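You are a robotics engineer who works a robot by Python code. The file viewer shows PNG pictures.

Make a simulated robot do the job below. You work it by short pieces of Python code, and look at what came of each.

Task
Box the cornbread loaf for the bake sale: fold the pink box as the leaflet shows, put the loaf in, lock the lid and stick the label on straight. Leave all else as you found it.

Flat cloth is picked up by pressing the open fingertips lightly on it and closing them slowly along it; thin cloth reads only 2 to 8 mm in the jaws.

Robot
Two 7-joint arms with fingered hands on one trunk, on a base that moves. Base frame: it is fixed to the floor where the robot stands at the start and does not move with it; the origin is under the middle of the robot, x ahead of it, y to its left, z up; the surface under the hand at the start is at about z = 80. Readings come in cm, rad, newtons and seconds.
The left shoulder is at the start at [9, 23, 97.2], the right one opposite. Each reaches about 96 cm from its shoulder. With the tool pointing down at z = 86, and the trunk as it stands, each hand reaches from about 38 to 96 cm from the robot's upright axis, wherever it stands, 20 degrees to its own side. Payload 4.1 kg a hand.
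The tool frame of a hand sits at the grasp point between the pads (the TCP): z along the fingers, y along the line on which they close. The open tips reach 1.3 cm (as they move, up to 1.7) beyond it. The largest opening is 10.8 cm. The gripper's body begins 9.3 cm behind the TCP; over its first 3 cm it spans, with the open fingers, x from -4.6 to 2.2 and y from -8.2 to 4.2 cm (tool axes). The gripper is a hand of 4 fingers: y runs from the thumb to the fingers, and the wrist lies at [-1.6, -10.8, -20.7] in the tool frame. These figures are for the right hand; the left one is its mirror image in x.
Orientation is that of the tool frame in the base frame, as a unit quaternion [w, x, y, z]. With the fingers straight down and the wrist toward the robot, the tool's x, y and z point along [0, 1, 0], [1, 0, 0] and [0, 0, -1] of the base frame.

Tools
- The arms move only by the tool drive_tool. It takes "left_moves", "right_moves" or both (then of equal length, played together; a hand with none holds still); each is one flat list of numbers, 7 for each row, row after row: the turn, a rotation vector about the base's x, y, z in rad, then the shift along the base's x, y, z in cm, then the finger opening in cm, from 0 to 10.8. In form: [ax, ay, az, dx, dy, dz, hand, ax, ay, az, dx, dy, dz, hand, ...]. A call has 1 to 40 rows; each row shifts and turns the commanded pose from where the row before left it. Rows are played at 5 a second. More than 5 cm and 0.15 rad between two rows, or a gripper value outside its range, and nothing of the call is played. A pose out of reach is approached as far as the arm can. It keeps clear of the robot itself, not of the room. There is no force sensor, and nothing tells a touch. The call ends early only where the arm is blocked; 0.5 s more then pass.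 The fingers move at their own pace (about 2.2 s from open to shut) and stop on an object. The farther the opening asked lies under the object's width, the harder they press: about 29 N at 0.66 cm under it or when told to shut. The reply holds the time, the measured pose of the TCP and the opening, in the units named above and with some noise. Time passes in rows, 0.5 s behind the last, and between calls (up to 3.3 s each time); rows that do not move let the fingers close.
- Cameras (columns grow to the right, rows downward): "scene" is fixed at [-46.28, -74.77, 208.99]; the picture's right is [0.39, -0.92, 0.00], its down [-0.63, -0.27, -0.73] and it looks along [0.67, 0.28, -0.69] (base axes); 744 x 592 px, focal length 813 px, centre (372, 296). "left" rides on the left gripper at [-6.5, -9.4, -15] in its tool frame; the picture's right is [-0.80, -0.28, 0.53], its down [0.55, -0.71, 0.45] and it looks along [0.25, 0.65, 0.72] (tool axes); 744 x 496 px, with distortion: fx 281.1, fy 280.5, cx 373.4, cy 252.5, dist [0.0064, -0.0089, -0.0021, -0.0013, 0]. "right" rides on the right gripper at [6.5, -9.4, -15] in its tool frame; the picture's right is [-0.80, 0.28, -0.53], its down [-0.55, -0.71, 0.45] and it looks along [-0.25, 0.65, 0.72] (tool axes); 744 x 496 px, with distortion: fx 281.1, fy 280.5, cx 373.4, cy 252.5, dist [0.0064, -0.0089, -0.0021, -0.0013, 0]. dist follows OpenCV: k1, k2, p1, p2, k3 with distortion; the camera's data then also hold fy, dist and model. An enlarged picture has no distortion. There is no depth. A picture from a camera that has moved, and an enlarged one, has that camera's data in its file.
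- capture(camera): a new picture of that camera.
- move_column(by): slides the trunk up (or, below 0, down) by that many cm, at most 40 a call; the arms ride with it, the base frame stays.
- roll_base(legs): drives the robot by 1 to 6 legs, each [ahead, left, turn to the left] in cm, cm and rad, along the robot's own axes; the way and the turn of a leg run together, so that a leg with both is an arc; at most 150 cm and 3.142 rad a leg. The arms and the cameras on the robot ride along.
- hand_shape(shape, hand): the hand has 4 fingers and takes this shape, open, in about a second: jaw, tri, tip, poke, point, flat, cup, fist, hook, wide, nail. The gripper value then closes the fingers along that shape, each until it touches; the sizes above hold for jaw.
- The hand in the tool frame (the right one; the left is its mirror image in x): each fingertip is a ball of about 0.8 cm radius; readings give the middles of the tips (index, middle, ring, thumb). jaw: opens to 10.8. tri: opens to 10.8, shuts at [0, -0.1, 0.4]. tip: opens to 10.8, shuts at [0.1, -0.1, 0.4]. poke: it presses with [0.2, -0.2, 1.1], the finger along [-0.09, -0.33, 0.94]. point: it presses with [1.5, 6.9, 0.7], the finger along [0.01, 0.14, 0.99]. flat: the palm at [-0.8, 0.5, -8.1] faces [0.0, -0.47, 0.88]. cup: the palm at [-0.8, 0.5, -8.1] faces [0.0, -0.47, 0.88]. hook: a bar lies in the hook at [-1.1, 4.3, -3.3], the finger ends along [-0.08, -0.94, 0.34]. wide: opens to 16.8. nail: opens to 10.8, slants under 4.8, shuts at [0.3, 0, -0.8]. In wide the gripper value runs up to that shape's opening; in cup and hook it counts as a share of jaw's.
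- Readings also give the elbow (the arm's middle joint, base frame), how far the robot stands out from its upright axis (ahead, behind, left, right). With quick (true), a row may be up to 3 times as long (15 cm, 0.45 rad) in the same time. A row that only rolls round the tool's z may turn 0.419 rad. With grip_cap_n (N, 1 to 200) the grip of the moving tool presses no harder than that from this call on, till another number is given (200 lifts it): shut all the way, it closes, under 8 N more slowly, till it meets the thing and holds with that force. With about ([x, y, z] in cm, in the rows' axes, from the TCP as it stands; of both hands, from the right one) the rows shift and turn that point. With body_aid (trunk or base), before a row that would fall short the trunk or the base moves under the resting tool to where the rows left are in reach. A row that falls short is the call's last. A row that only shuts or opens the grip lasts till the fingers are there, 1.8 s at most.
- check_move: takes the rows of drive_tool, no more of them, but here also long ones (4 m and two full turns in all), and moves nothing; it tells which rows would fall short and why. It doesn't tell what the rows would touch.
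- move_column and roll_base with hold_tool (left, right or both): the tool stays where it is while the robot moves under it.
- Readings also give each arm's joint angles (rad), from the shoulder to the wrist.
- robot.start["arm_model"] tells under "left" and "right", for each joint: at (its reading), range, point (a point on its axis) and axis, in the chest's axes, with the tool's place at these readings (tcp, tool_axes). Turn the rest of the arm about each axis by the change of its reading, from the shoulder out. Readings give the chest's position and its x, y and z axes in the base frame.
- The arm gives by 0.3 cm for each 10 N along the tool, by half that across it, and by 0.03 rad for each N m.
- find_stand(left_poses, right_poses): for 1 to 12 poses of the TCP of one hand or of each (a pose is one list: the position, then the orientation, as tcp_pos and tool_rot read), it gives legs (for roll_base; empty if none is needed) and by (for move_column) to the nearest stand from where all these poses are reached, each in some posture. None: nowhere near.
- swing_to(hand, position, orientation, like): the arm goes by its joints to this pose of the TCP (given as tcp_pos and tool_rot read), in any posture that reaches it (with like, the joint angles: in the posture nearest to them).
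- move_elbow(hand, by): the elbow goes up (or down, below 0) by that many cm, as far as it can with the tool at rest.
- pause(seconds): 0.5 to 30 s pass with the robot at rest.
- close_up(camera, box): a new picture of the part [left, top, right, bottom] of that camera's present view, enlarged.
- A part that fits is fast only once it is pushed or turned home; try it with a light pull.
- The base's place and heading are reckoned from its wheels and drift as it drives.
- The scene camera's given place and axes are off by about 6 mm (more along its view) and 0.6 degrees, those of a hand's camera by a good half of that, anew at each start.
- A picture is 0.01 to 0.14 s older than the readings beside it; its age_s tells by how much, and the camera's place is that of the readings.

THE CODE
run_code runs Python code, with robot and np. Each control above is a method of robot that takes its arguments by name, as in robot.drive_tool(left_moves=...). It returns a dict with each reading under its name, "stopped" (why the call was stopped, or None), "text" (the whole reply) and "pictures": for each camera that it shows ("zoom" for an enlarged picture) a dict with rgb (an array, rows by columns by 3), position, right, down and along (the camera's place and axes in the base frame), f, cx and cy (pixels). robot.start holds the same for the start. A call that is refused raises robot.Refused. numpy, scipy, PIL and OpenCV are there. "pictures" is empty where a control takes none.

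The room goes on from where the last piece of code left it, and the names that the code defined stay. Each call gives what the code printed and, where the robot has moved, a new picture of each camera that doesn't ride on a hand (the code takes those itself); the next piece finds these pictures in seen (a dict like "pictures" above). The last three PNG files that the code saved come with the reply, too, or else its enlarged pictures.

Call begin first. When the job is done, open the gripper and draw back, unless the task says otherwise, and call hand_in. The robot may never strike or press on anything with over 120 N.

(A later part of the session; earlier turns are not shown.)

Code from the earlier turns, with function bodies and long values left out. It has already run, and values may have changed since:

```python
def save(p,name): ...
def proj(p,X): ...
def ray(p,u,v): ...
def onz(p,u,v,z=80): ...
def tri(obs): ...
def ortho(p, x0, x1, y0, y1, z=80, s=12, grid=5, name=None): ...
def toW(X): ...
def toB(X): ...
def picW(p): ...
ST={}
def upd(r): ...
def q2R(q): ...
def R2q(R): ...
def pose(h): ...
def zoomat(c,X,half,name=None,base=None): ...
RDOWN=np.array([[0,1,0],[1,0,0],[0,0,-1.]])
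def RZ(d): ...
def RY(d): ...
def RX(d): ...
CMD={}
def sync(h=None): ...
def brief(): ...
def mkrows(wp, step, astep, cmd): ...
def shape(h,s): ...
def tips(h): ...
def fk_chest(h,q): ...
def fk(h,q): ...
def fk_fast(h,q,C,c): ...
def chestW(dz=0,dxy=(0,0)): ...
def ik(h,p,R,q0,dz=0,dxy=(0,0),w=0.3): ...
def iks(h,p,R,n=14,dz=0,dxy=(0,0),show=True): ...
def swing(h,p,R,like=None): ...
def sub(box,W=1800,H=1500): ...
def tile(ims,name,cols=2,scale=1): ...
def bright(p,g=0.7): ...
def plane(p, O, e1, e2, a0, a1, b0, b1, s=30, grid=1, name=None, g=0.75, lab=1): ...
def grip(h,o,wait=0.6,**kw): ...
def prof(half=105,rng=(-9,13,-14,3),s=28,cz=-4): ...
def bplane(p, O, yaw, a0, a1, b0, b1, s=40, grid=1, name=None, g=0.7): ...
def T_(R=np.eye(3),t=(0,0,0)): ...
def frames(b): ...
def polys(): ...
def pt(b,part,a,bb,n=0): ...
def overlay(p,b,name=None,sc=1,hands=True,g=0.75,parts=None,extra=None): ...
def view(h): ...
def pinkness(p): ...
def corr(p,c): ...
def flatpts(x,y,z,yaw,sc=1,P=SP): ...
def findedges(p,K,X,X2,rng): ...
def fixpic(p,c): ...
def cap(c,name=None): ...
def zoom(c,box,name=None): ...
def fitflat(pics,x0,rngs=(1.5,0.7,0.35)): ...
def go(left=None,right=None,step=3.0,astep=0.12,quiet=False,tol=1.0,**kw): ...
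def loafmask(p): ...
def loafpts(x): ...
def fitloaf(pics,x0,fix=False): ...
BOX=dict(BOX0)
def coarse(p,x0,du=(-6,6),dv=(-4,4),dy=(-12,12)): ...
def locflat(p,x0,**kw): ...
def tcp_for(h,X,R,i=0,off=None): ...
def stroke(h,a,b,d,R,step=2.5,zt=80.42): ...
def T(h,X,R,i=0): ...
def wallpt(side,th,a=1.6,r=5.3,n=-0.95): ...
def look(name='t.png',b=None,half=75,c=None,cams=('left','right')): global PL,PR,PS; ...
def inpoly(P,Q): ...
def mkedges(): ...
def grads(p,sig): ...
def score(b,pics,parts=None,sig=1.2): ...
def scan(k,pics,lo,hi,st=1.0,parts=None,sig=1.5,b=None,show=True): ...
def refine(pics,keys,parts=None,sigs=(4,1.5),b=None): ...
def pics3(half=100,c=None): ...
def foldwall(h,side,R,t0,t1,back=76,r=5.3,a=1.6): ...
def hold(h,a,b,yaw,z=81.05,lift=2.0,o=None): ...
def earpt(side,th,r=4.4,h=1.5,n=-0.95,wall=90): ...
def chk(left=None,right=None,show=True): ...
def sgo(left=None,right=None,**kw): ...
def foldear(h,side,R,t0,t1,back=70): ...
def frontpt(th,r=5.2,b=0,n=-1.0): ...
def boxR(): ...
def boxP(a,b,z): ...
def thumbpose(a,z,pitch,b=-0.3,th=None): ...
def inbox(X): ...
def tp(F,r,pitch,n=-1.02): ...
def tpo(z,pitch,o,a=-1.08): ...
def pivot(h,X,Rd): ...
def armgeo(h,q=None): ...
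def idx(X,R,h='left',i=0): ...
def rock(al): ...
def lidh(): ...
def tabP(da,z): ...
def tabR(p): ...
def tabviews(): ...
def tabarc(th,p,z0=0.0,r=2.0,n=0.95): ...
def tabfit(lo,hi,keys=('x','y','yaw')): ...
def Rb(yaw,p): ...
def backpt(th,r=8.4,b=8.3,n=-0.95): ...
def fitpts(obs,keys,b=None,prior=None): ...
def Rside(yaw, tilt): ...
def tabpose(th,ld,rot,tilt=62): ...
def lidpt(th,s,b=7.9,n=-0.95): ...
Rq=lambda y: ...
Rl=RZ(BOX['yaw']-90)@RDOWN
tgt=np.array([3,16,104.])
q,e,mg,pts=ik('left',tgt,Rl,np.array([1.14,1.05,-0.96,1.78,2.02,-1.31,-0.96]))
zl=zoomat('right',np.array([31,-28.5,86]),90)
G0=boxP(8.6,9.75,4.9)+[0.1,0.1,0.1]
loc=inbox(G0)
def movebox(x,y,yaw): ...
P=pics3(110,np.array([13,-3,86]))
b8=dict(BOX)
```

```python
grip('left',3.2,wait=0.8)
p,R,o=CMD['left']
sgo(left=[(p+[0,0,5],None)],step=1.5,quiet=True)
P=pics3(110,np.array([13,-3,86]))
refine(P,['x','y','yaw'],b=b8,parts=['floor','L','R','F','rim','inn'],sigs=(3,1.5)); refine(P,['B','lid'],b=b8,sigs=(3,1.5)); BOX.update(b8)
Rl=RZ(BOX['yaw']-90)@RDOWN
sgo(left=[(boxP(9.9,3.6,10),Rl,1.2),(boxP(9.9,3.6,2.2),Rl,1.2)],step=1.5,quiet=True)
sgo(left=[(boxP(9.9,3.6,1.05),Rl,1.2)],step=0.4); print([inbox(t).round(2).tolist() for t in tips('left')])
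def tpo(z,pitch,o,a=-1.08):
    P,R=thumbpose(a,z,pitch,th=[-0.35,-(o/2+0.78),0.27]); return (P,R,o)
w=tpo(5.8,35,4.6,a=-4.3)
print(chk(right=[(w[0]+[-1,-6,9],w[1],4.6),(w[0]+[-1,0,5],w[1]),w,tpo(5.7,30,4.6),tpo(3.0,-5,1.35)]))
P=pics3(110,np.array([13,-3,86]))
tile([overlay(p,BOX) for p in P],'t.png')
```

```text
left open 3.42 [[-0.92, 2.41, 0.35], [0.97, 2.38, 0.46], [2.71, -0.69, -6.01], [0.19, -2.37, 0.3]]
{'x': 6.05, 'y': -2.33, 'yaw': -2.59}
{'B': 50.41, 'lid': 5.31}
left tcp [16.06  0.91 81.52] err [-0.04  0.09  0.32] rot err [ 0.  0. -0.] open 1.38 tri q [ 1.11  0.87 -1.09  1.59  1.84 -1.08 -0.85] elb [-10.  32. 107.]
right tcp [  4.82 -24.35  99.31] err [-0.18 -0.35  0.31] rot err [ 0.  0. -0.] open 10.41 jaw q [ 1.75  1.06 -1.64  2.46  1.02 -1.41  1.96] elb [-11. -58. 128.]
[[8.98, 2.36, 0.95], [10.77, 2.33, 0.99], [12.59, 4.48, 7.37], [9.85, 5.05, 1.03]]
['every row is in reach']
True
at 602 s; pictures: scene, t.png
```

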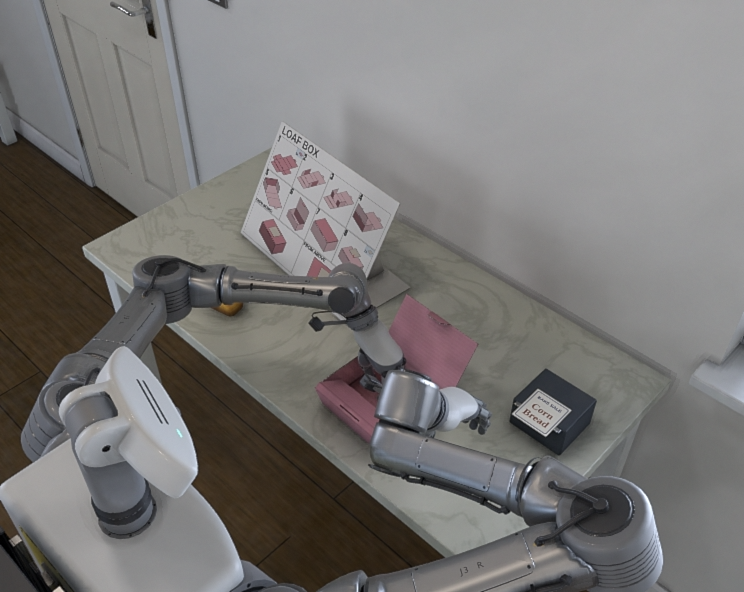

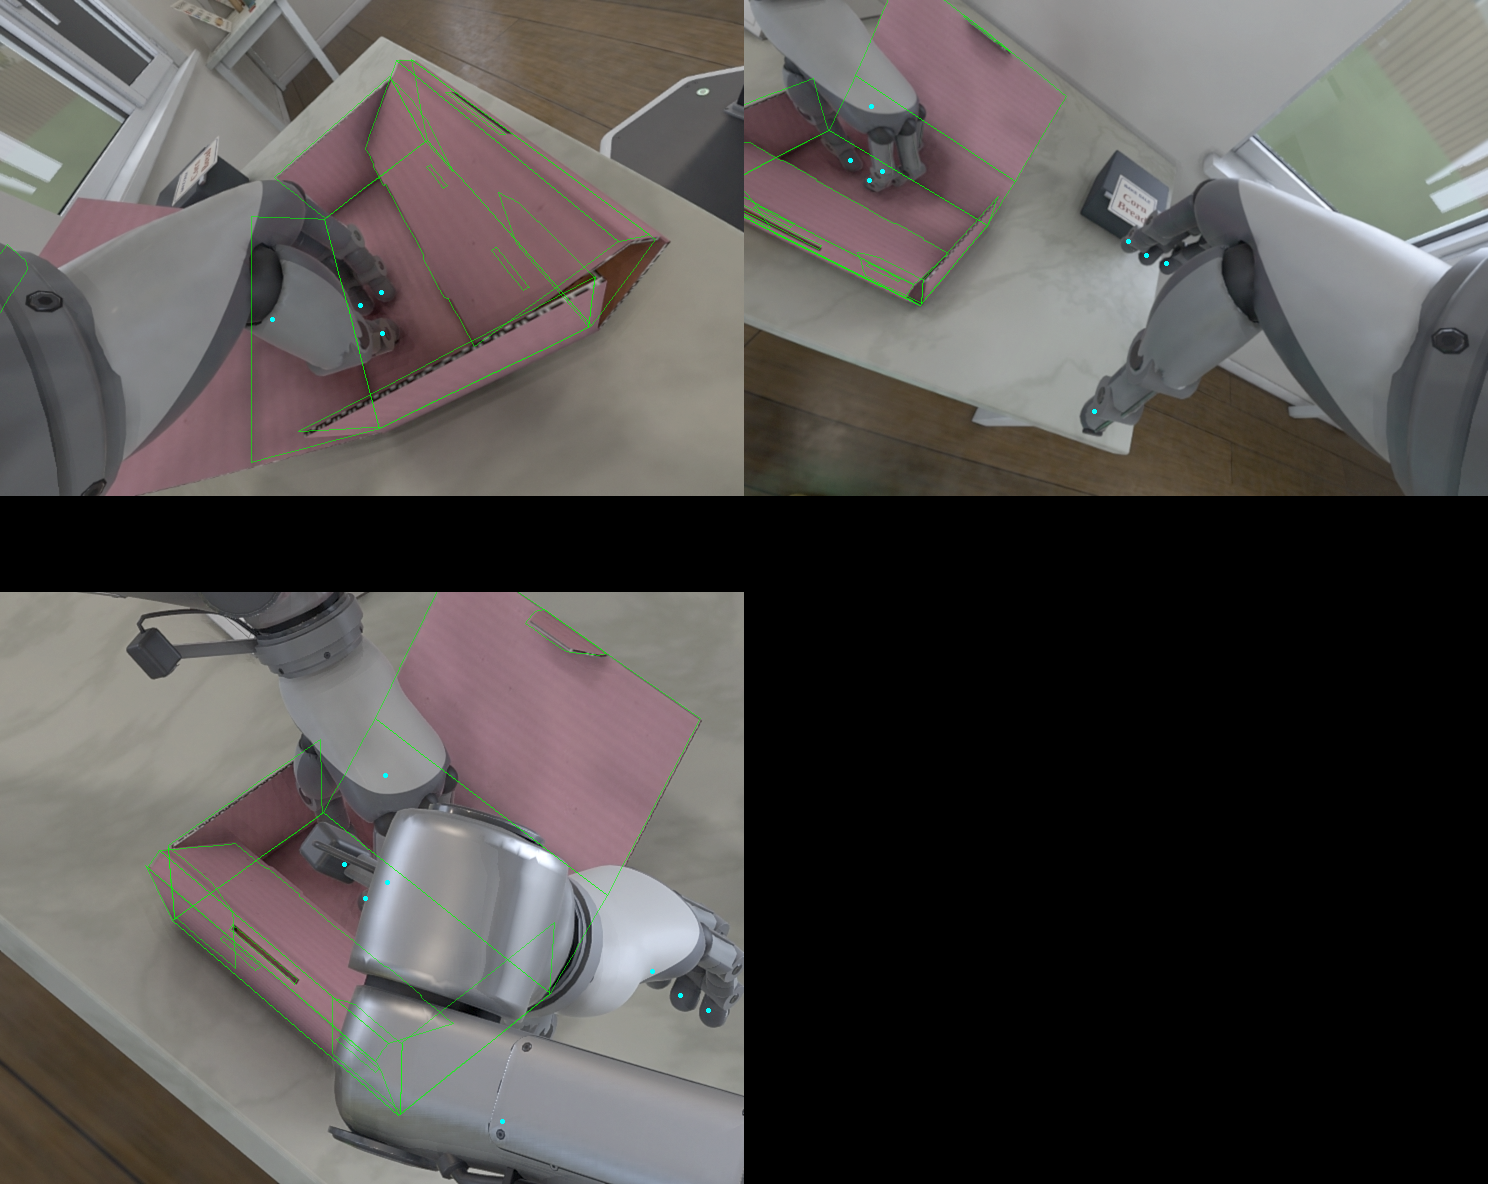

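```python
w=tpo(5.8,35,4.6,a=-4.3)
sgo(right=[(w[0]+[-1,-6,9],w[1],4.6),(w[0]+[-1,0,5],w[1]),w],step=2,astep=0.1,grip_cap_n=10)
print({k:v.round(0).tolist() for k,v in armgeo('right').items()})
print([inbox(t).round(2).tolist() for t in tips('right')])
P0=pics3(110,np.array([10,-3,86]))
sgo(right=[tpo(5.7,32,4.6,a=-2.5),tpo(5.6,29,4.6,a=-1.15)],step=0.5,astep=0.05,quiet=True)
print([inbox(t).round(2).tolist() for t in tips('right')])
P=pics3(110,np.array([10,-3,86]))
b8=dict(BOX); b8.update(F=89)
tile([overlay(P0[0],BOX),overlay(P[0],b8),overlay(P[1],b8),overlay(P[2],b8)],'t.png')
```

```text
left tcp [16.1   0.9  81.56] err [-0.    0.09  0.36] rot err [ 0.  0. -0.] open 1.24 tri q [ 1.11  0.88 -1.09  1.59  1.84 -1.08 -0.84] elb [-10.  32. 107.]
right tcp [ 4.   -2.45 87.97] err [-0.12 -0.26  0.03] rot err [ 0.  -0.3  0. ] open 4.59 jaw q [ 1.71  0.17 -2.    2.12  0.47 -1.94  2.55] elb [ -3. -28. 117.]
{'wrist': [-17.0, -3.0, 99.0], 'fore': [-18.0, -8.0, 95.0], 'cap': [-19.0, -12.0, 93.0], 'top': [-16.0, 1.0, 101.0], 'j5': [-6.0, -20.0, 110.0], 'elbow': [-3.0, -28.0, 117.0]}
[[0.72, 0.61, 9.14], [0.68, -1.22, 9.29], [0.58, -2.97, 9.56], [-4.4, -0.57, 5.84]]
[[4.39, 0.59, 8.57], [4.36, -1.24, 8.72], [4.28, -2.99, 8.99], [-1.07, -0.5, 5.75]]
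at 608 s; pictures: scene, t.png
```

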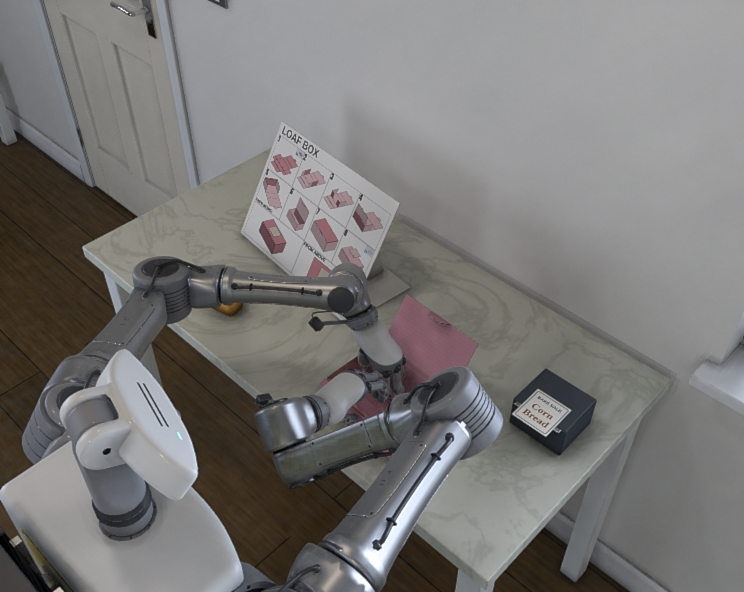

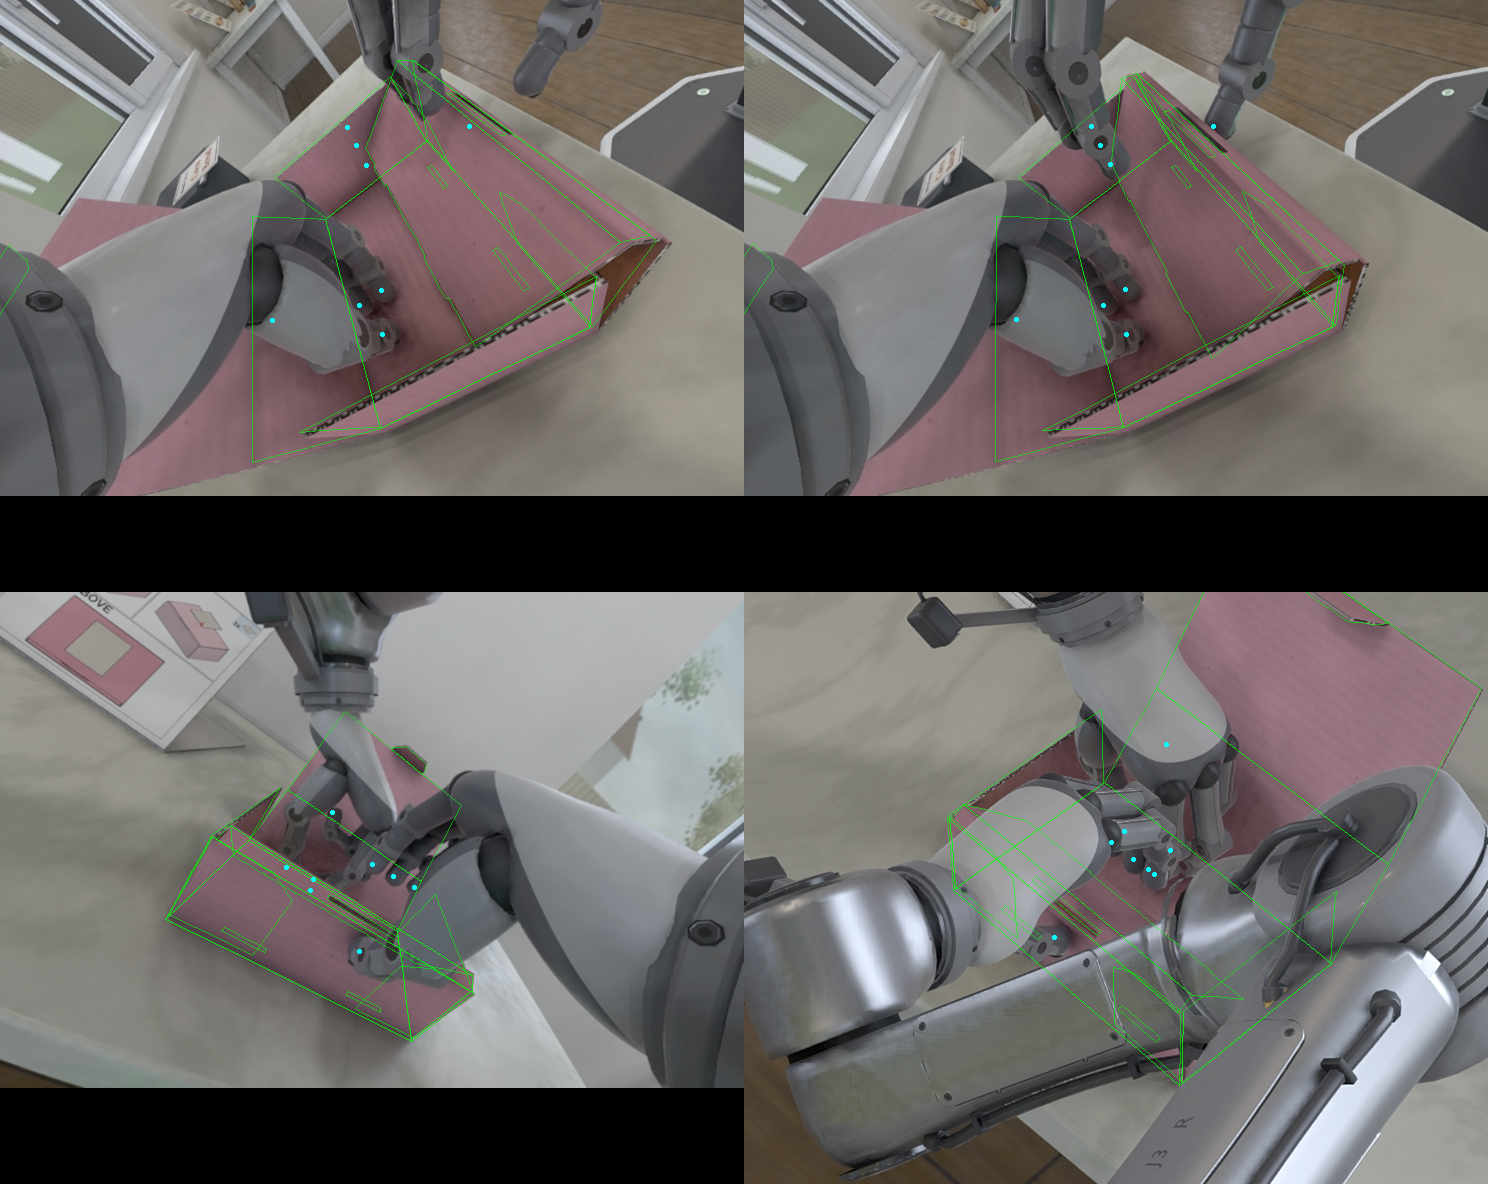

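```python
ims=[]
sgo(right=[tpo(4.6,20,4.6),tpo(3.7,14,4.6)],step=0.4,astep=0.05,quiet=True)
def vslot(): return overlay(zoom('left',[340,60,680,330]),None,hands=False)
ims.append(vslot())
for z,pi,o in((3.4,9,3.9),(3.2,5,3.2),(3.1,3,2.6)):
    sgo(right=[tpo(z,pi,o)],step=2,astep=0.12,quiet=True); upd(robot.pause(seconds=0.5))
    print(ST['right_opening'],inbox(tips('right')).round(2).tolist())
    ims.append(vslot())
tile(ims,'t.png')
```

```text
3.35 [[3.73, 0.86, 4.04], [3.97, -1.02, 4.12], [3.53, -2.89, 4.41], [-0.77, -0.25, 3.38]]
3.32 [[3.44, 0.59, 3.42], [3.55, -1.25, 3.55], [3.5, -2.93, 3.89], [-1.39, -0.37, 3.22]]
2.53 [[2.59, 0.45, 3.42], [2.79, -1.34, 3.51], [2.55, -2.97, 3.62], [-0.64, -0.36, 3.33]]
at 614 s; pictures: scene, t.png
```

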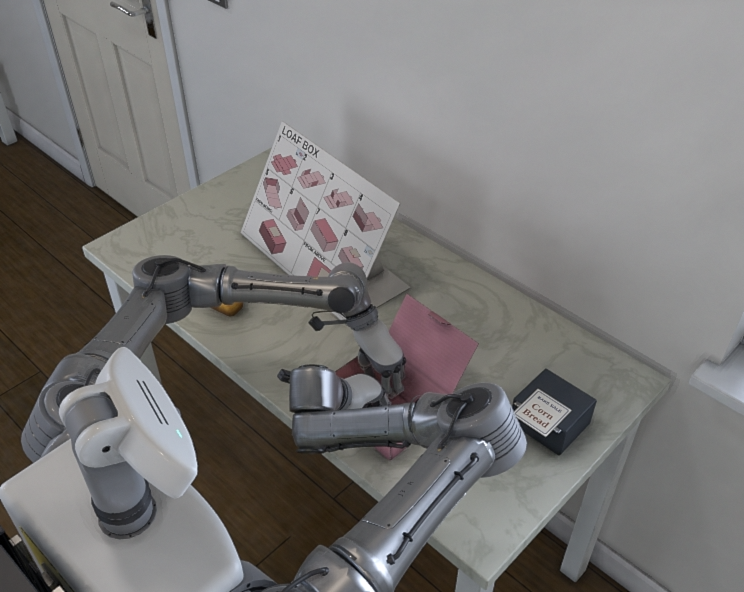

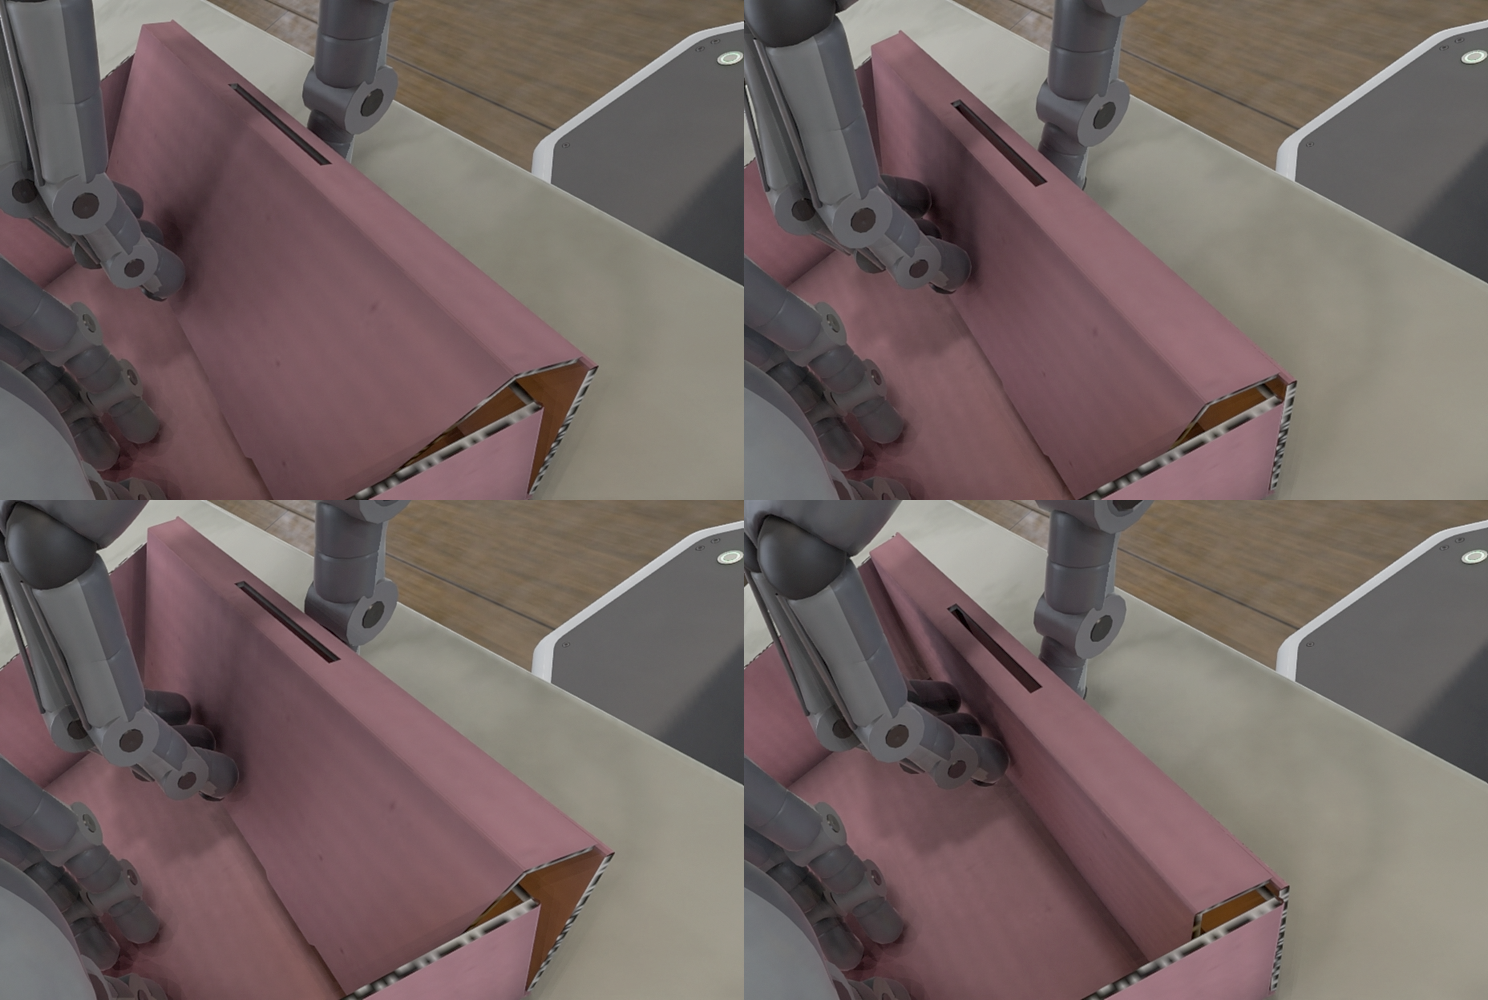

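```python
ims=[]
def vslot2(): return overlay(zoom('left',[410,150,620,330]),None,hands=False)
ims.append(vslot2())
for z,pi,o in((3.0,2,2.15),(3.0,1,1.75),(3.0,0,1.35)):
    sgo(right=[tpo(z,pi,o,a=-1.3)],step=2,astep=0.12,quiet=True); upd(robot.pause(seconds=0.6))
    print(ST['right_opening'],inbox(tips('right')).round(2).tolist())
    ims.append(vslot2())
tile(ims,'t.png')
```

```text
1.85 [[2.11, 0.7, 3.09], [2.14, -1.01, 3.14], [1.89, -2.78, 3.56], [-1.08, -0.02, 3.08]]
1.35 [[1.84, 0.85, 2.96], [1.88, -1.2, 2.86], [1.71, -2.8, 3.28], [-1.15, -0.14, 2.98]]
1.35 [[1.62, 0.8, 2.94], [1.67, -1.25, 2.84], [1.55, -2.83, 3.17], [-1.28, -0.15, 2.99]]
at 618 s; pictures: scene, t.png
```

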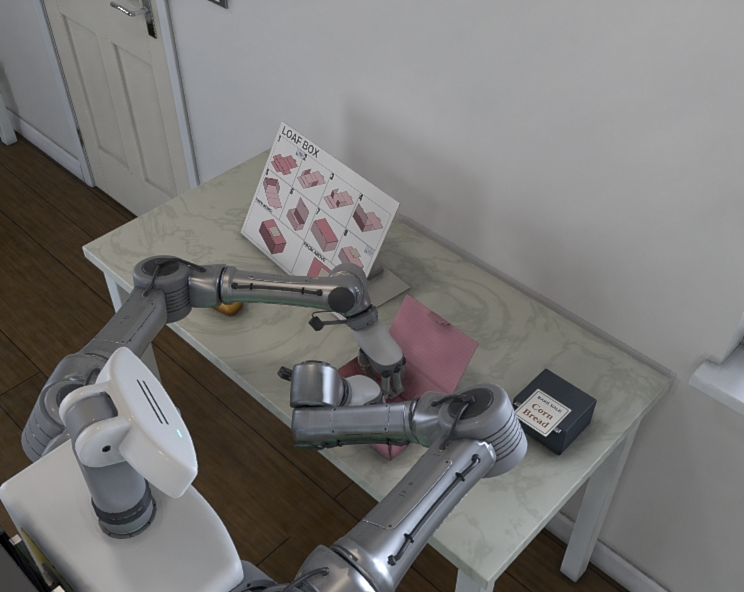

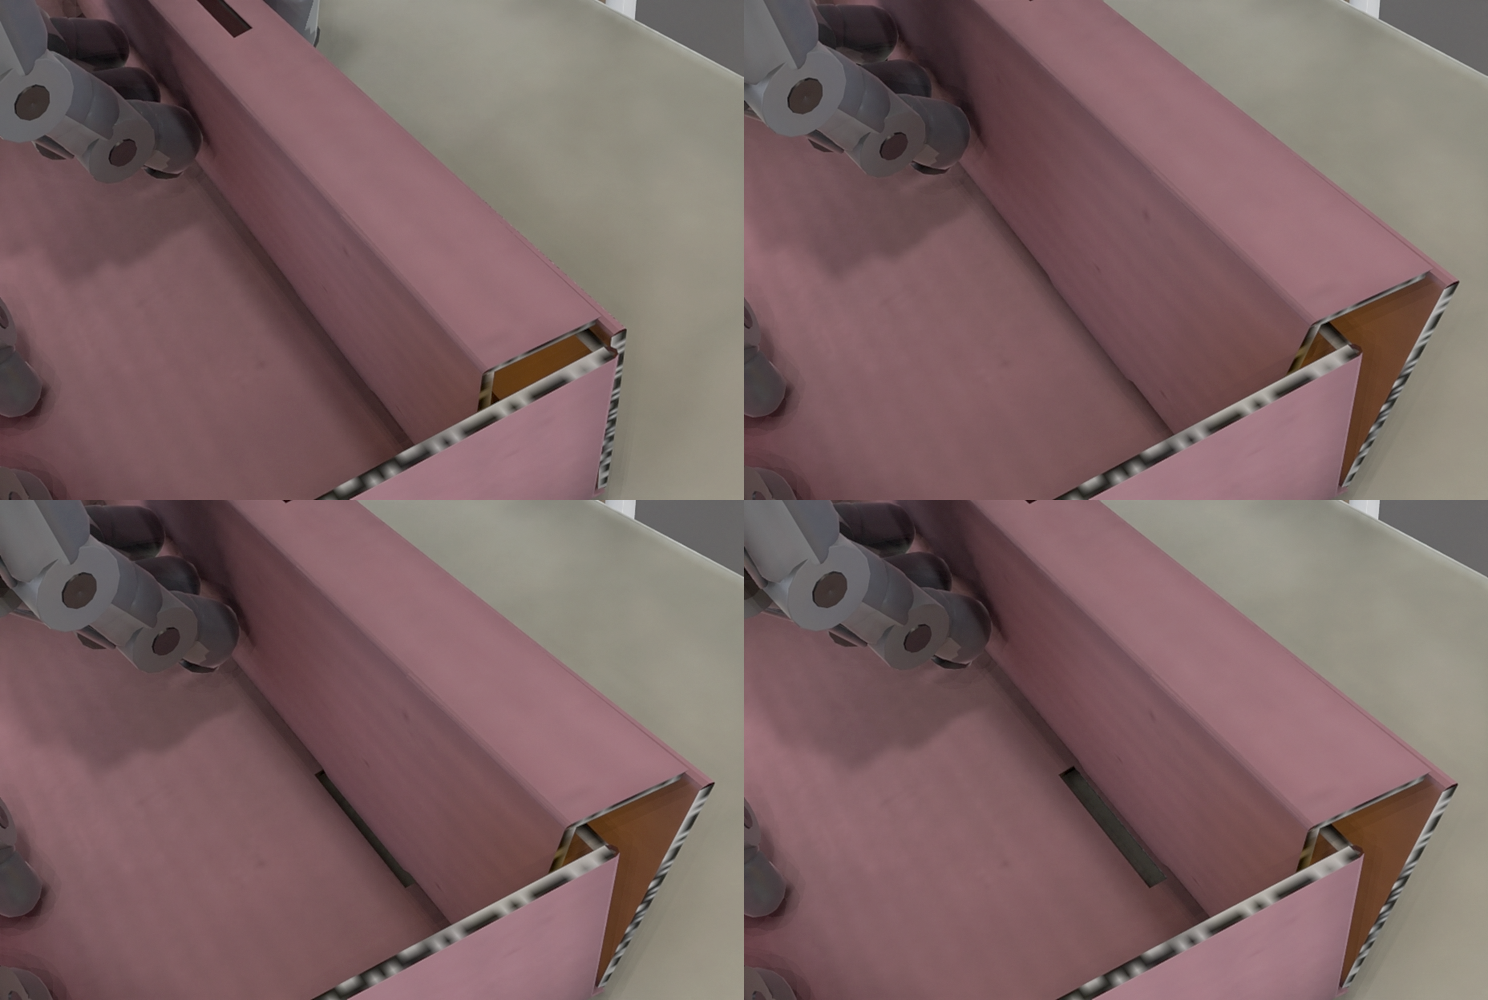

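```python
ims=[]
for a_ in(-1.0,-0.75):
    sgo(right=[tpo(3.0,0,1.35,a=a_)],step=0.12,quiet=True); upd(robot.pause(seconds=0.6))
    print(ST['right_opening'],inbox(tips('right')).round(2).tolist())
    ims.append(vslot2())
ims.append(overlay(zoom('left',[400,130,480,210]),None,hands=False)); ims.append(overlay(zoom('left',[470,220,560,310]),None,hands=False,g=0.55))
tile(ims,'t.png')
```

```text
1.28 [[1.83, 0.9, 3.09], [1.88, -1.15, 2.99], [1.76, -2.72, 3.35], [-1.19, -0.05, 3.1]]
1.25 [[2.19, 0.84, 3.01], [2.24, -1.21, 2.91], [2.09, -2.8, 3.17], [-0.83, -0.16, 3.06]]
at 621 s; pictures: scene, t.png
```

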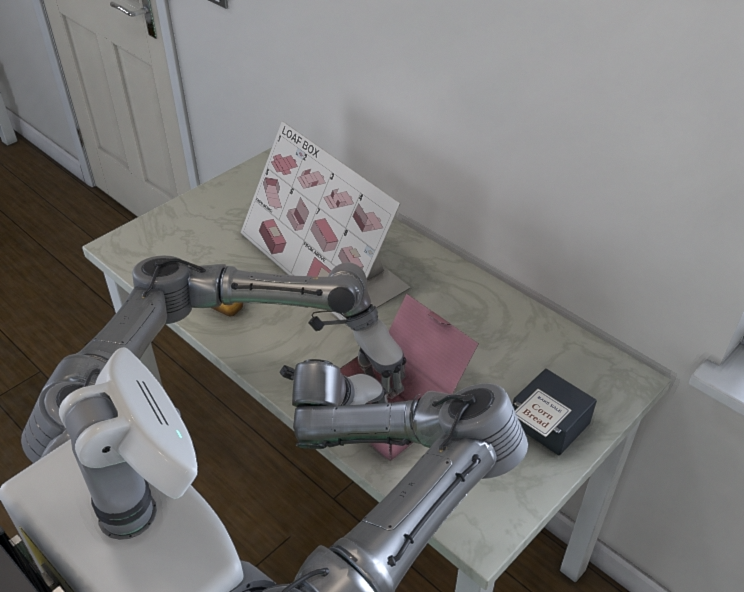

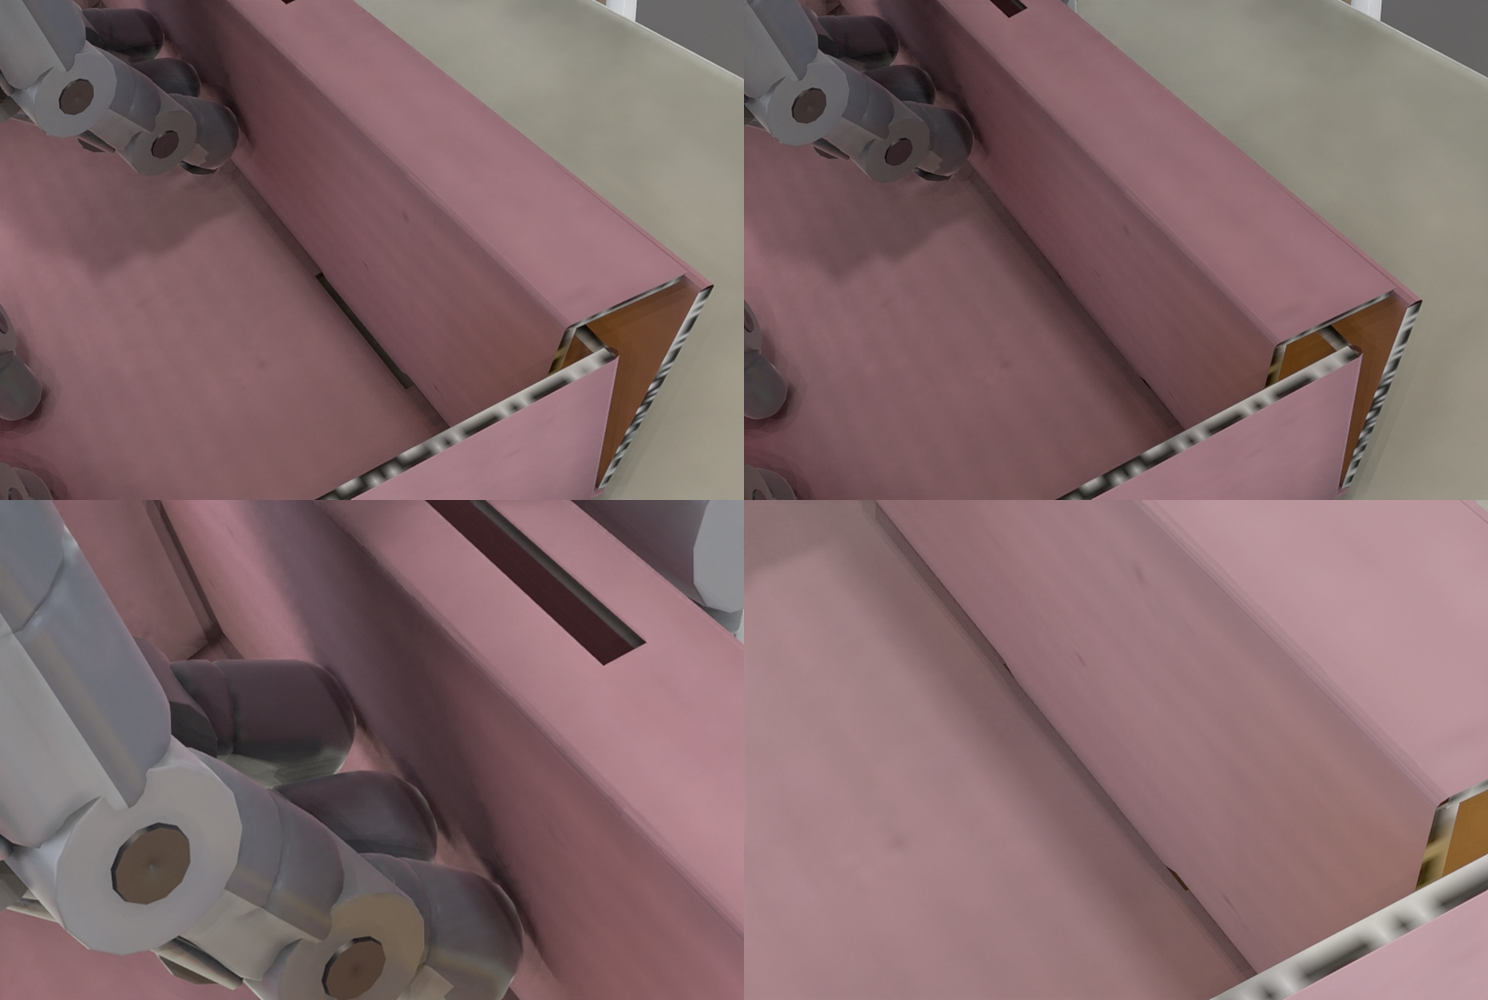

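```python
ims=[]
P_,R_,o=tpo(3.0,0,1.35,a=-0.8)
sgo(right=[(P_,R_,0.9)],quiet=True); upd(robot.pause(seconds=0.7))
print(ST['right_opening'],inbox(tips('right')).round(2).tolist())
ims+=[vslot2(),overlay(zoom('left',[470,220,560,310]),None,hands=False,g=0.55)]
P_,R_,o=tpo(2.9,-4,1.35,a=-0.72)
sgo(right=[(P_,R_,0.9)],step=0.1,astep=0.03,quiet=True); upd(robot.pause(seconds=0.6))
print(ST['right_opening'],inbox(tips('right')).round(2).tolist())
ims+=[vslot2(),overlay(zoom('left',[470,220,560,310]),None,hands=False,g=0.55)]
tile(ims,'t.png')
```

```text
0.93 [[1.76, 0.71, 2.89], [1.81, -1.04, 2.92], [1.81, -2.8, 3.29], [-0.53, 0.08, 2.98]]
0.91 [[1.71, 0.69, 2.8], [1.8, -1.23, 2.86], [1.81, -2.91, 3.17], [-0.64, -0.1, 2.97]]
at 624 s; pictures: scene, t.png
```

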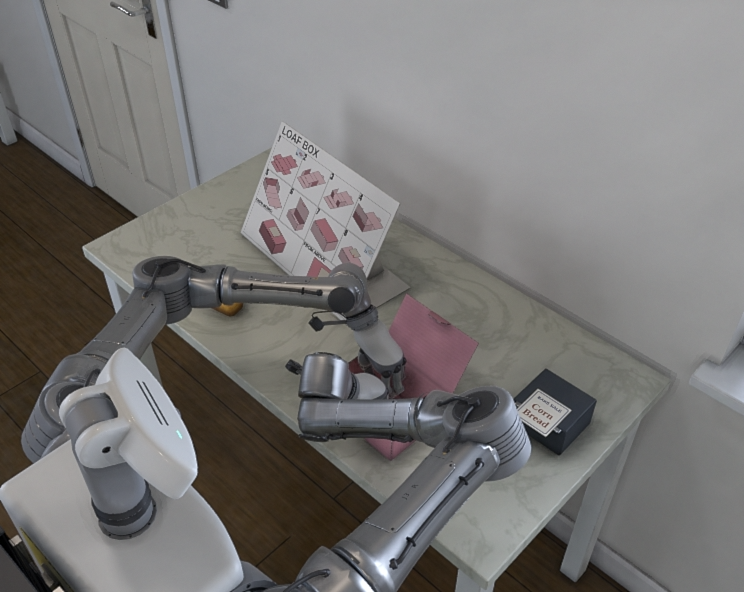

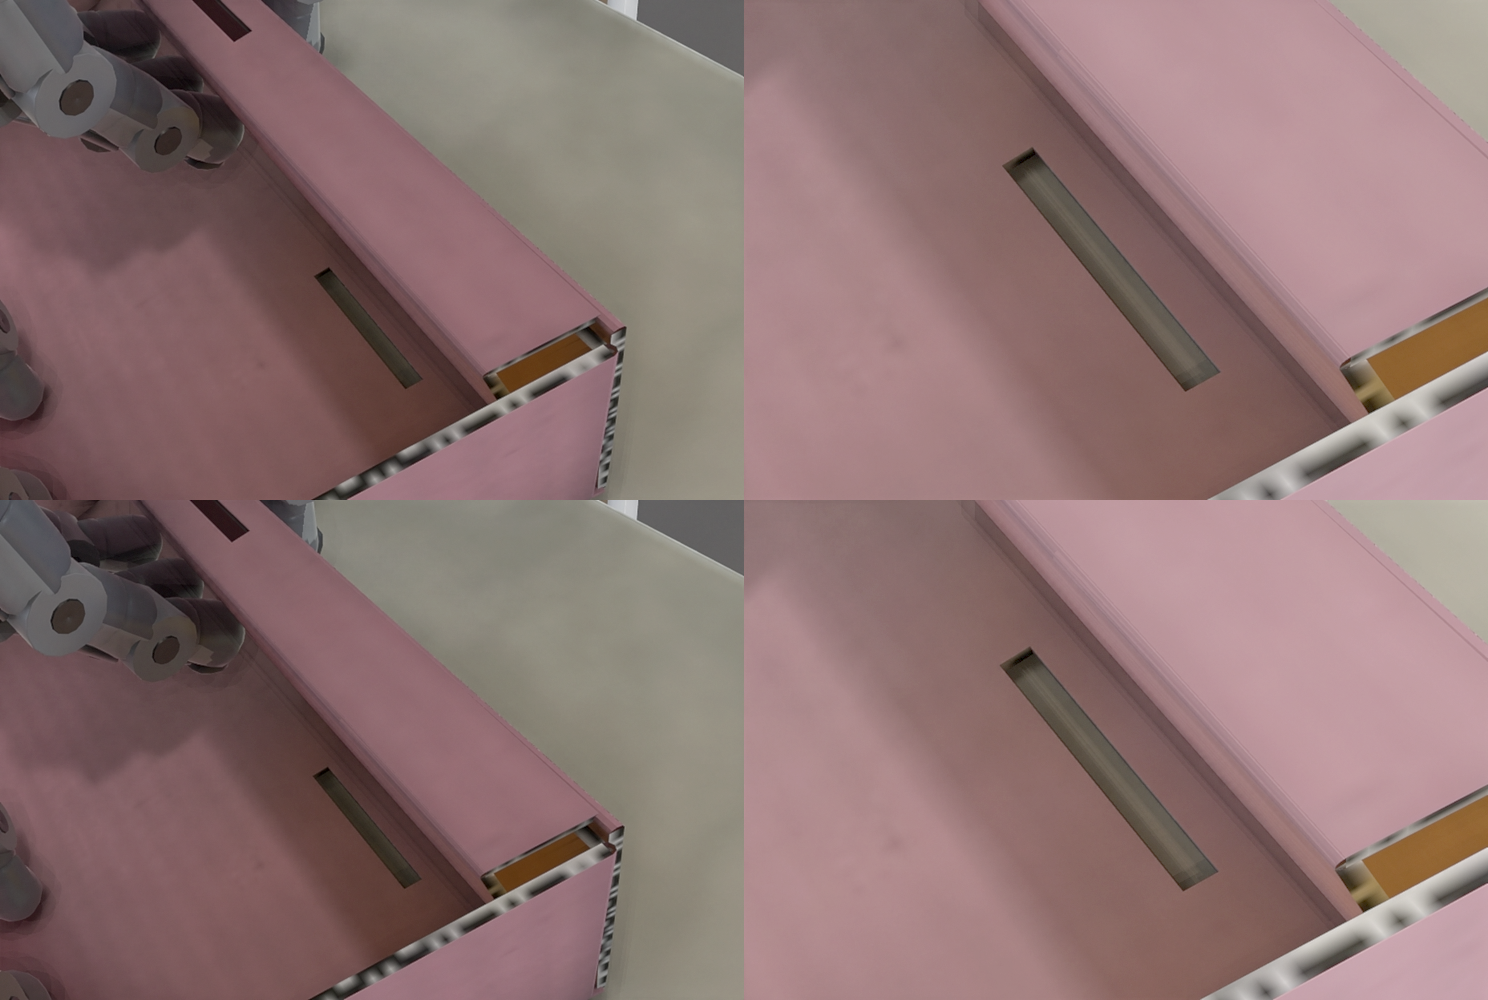

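```python
ims=[]
for o,da in((1.3,0.17),(1.75,0.38)):
    sgo(right=[(P_+boxR()@[da,0,-0.05],R_,o)],quiet=True); upd(robot.pause(seconds=0.8))
    print(ST['right_opening'],inbox(tips('right')).round(2).tolist())
    ims+=[vslot2(),overlay(zoom('left',[470,220,560,310]),None,hands=False,g=0.55)]
tile(ims,'t.png')
```

```text
1.24 [[2.21, 0.69, 2.68], [2.14, -1.15, 2.72], [2.4, -2.84, 3.05], [-0.5, -0.19, 2.96]]
1.54 [[2.19, 0.61, 2.62], [2.4, -1.15, 2.66], [2.11, -2.88, 2.96], [-0.59, -0.2, 2.99]]
at 628 s; pictures: scene, t.png
```

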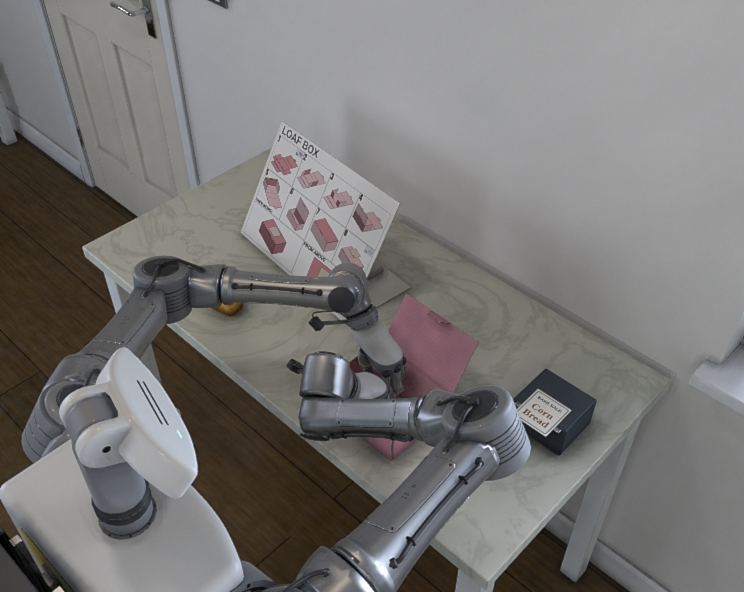

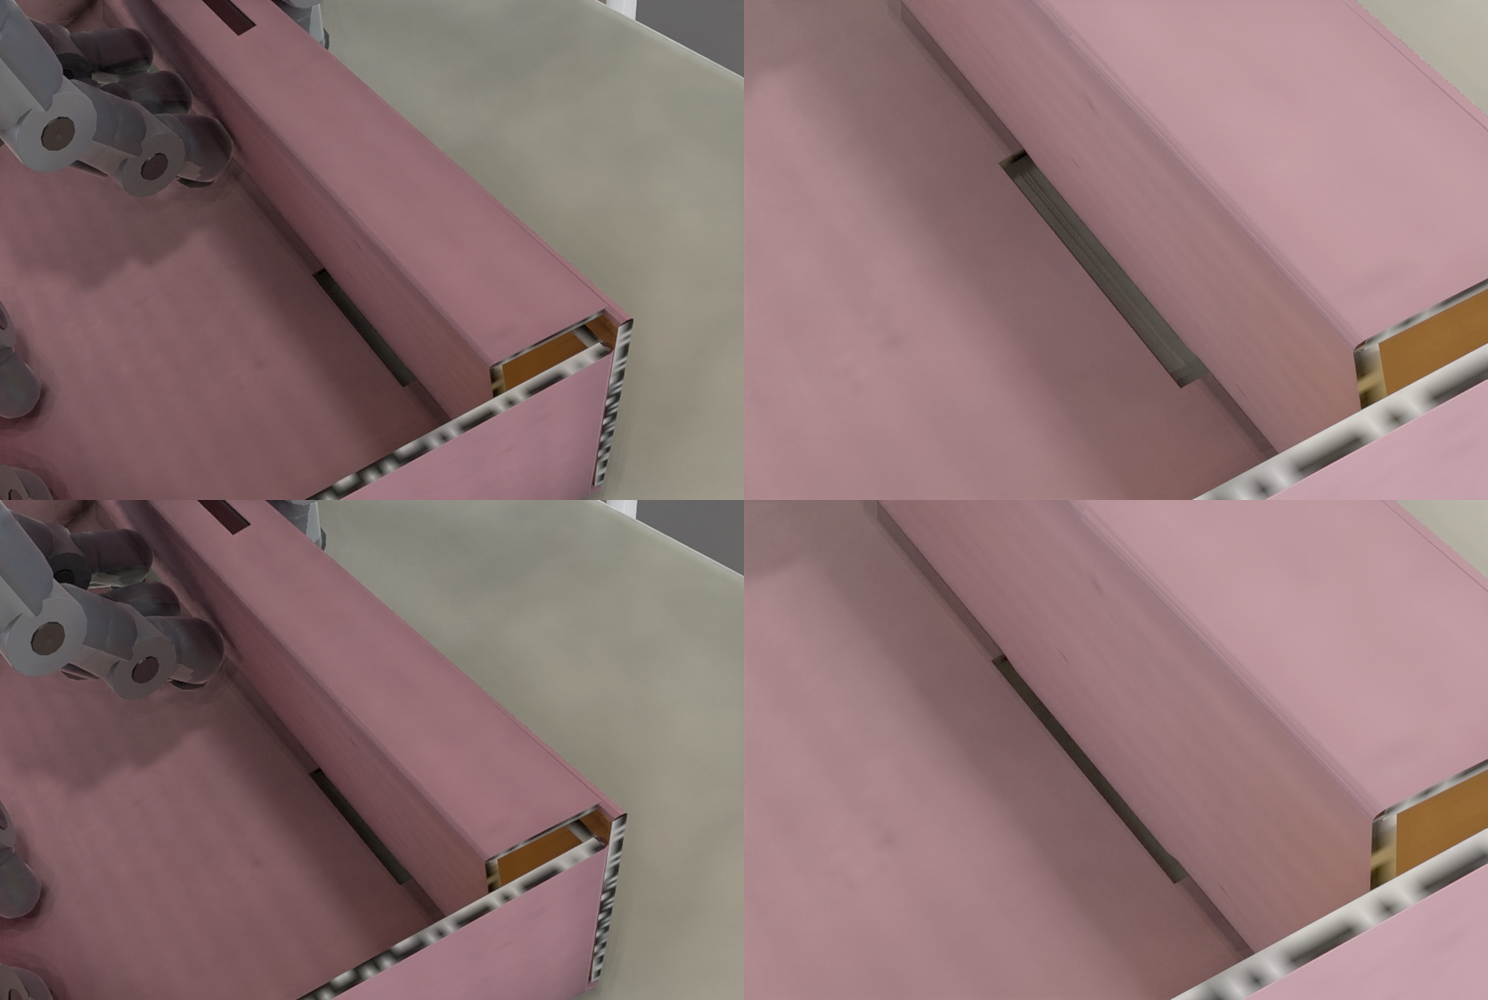

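```python
ims=[]
p,R,o=CMD['right']
sgo(right=[(p+[0,0,-0.35],R)],step=0.15,quiet=True)
ims+=[overlay(zoom('left',[470,220,560,310]),None,hands=False,g=0.55)]
p,R,o=CMD['right']
for o in(2.4,3.6):
    sgo(right=[(p,R,o)],quiet=True); upd(robot.pause(seconds=0.8))
    print(ST['right_opening'],inbox(tips('right')).round(2).tolist())
    ims+=[overlay(zoom('left',[470,220,560,310]),None,hands=False,g=0.55)]
ims+=[vslot()]
tile(ims,'t.png')
```

```text
2.4 [[2.98, 0.76, 2.3], [3.07, -0.89, 2.25], [3.03, -2.75, 2.68], [-1.18, -0.08, 2.71]]
3.46 [[3.51, 0.8, 2.22], [3.56, -0.92, 2.2], [3.62, -2.67, 2.61], [-1.6, -0.23, 2.66]]
at 633 s; pictures: scene, t.png
```

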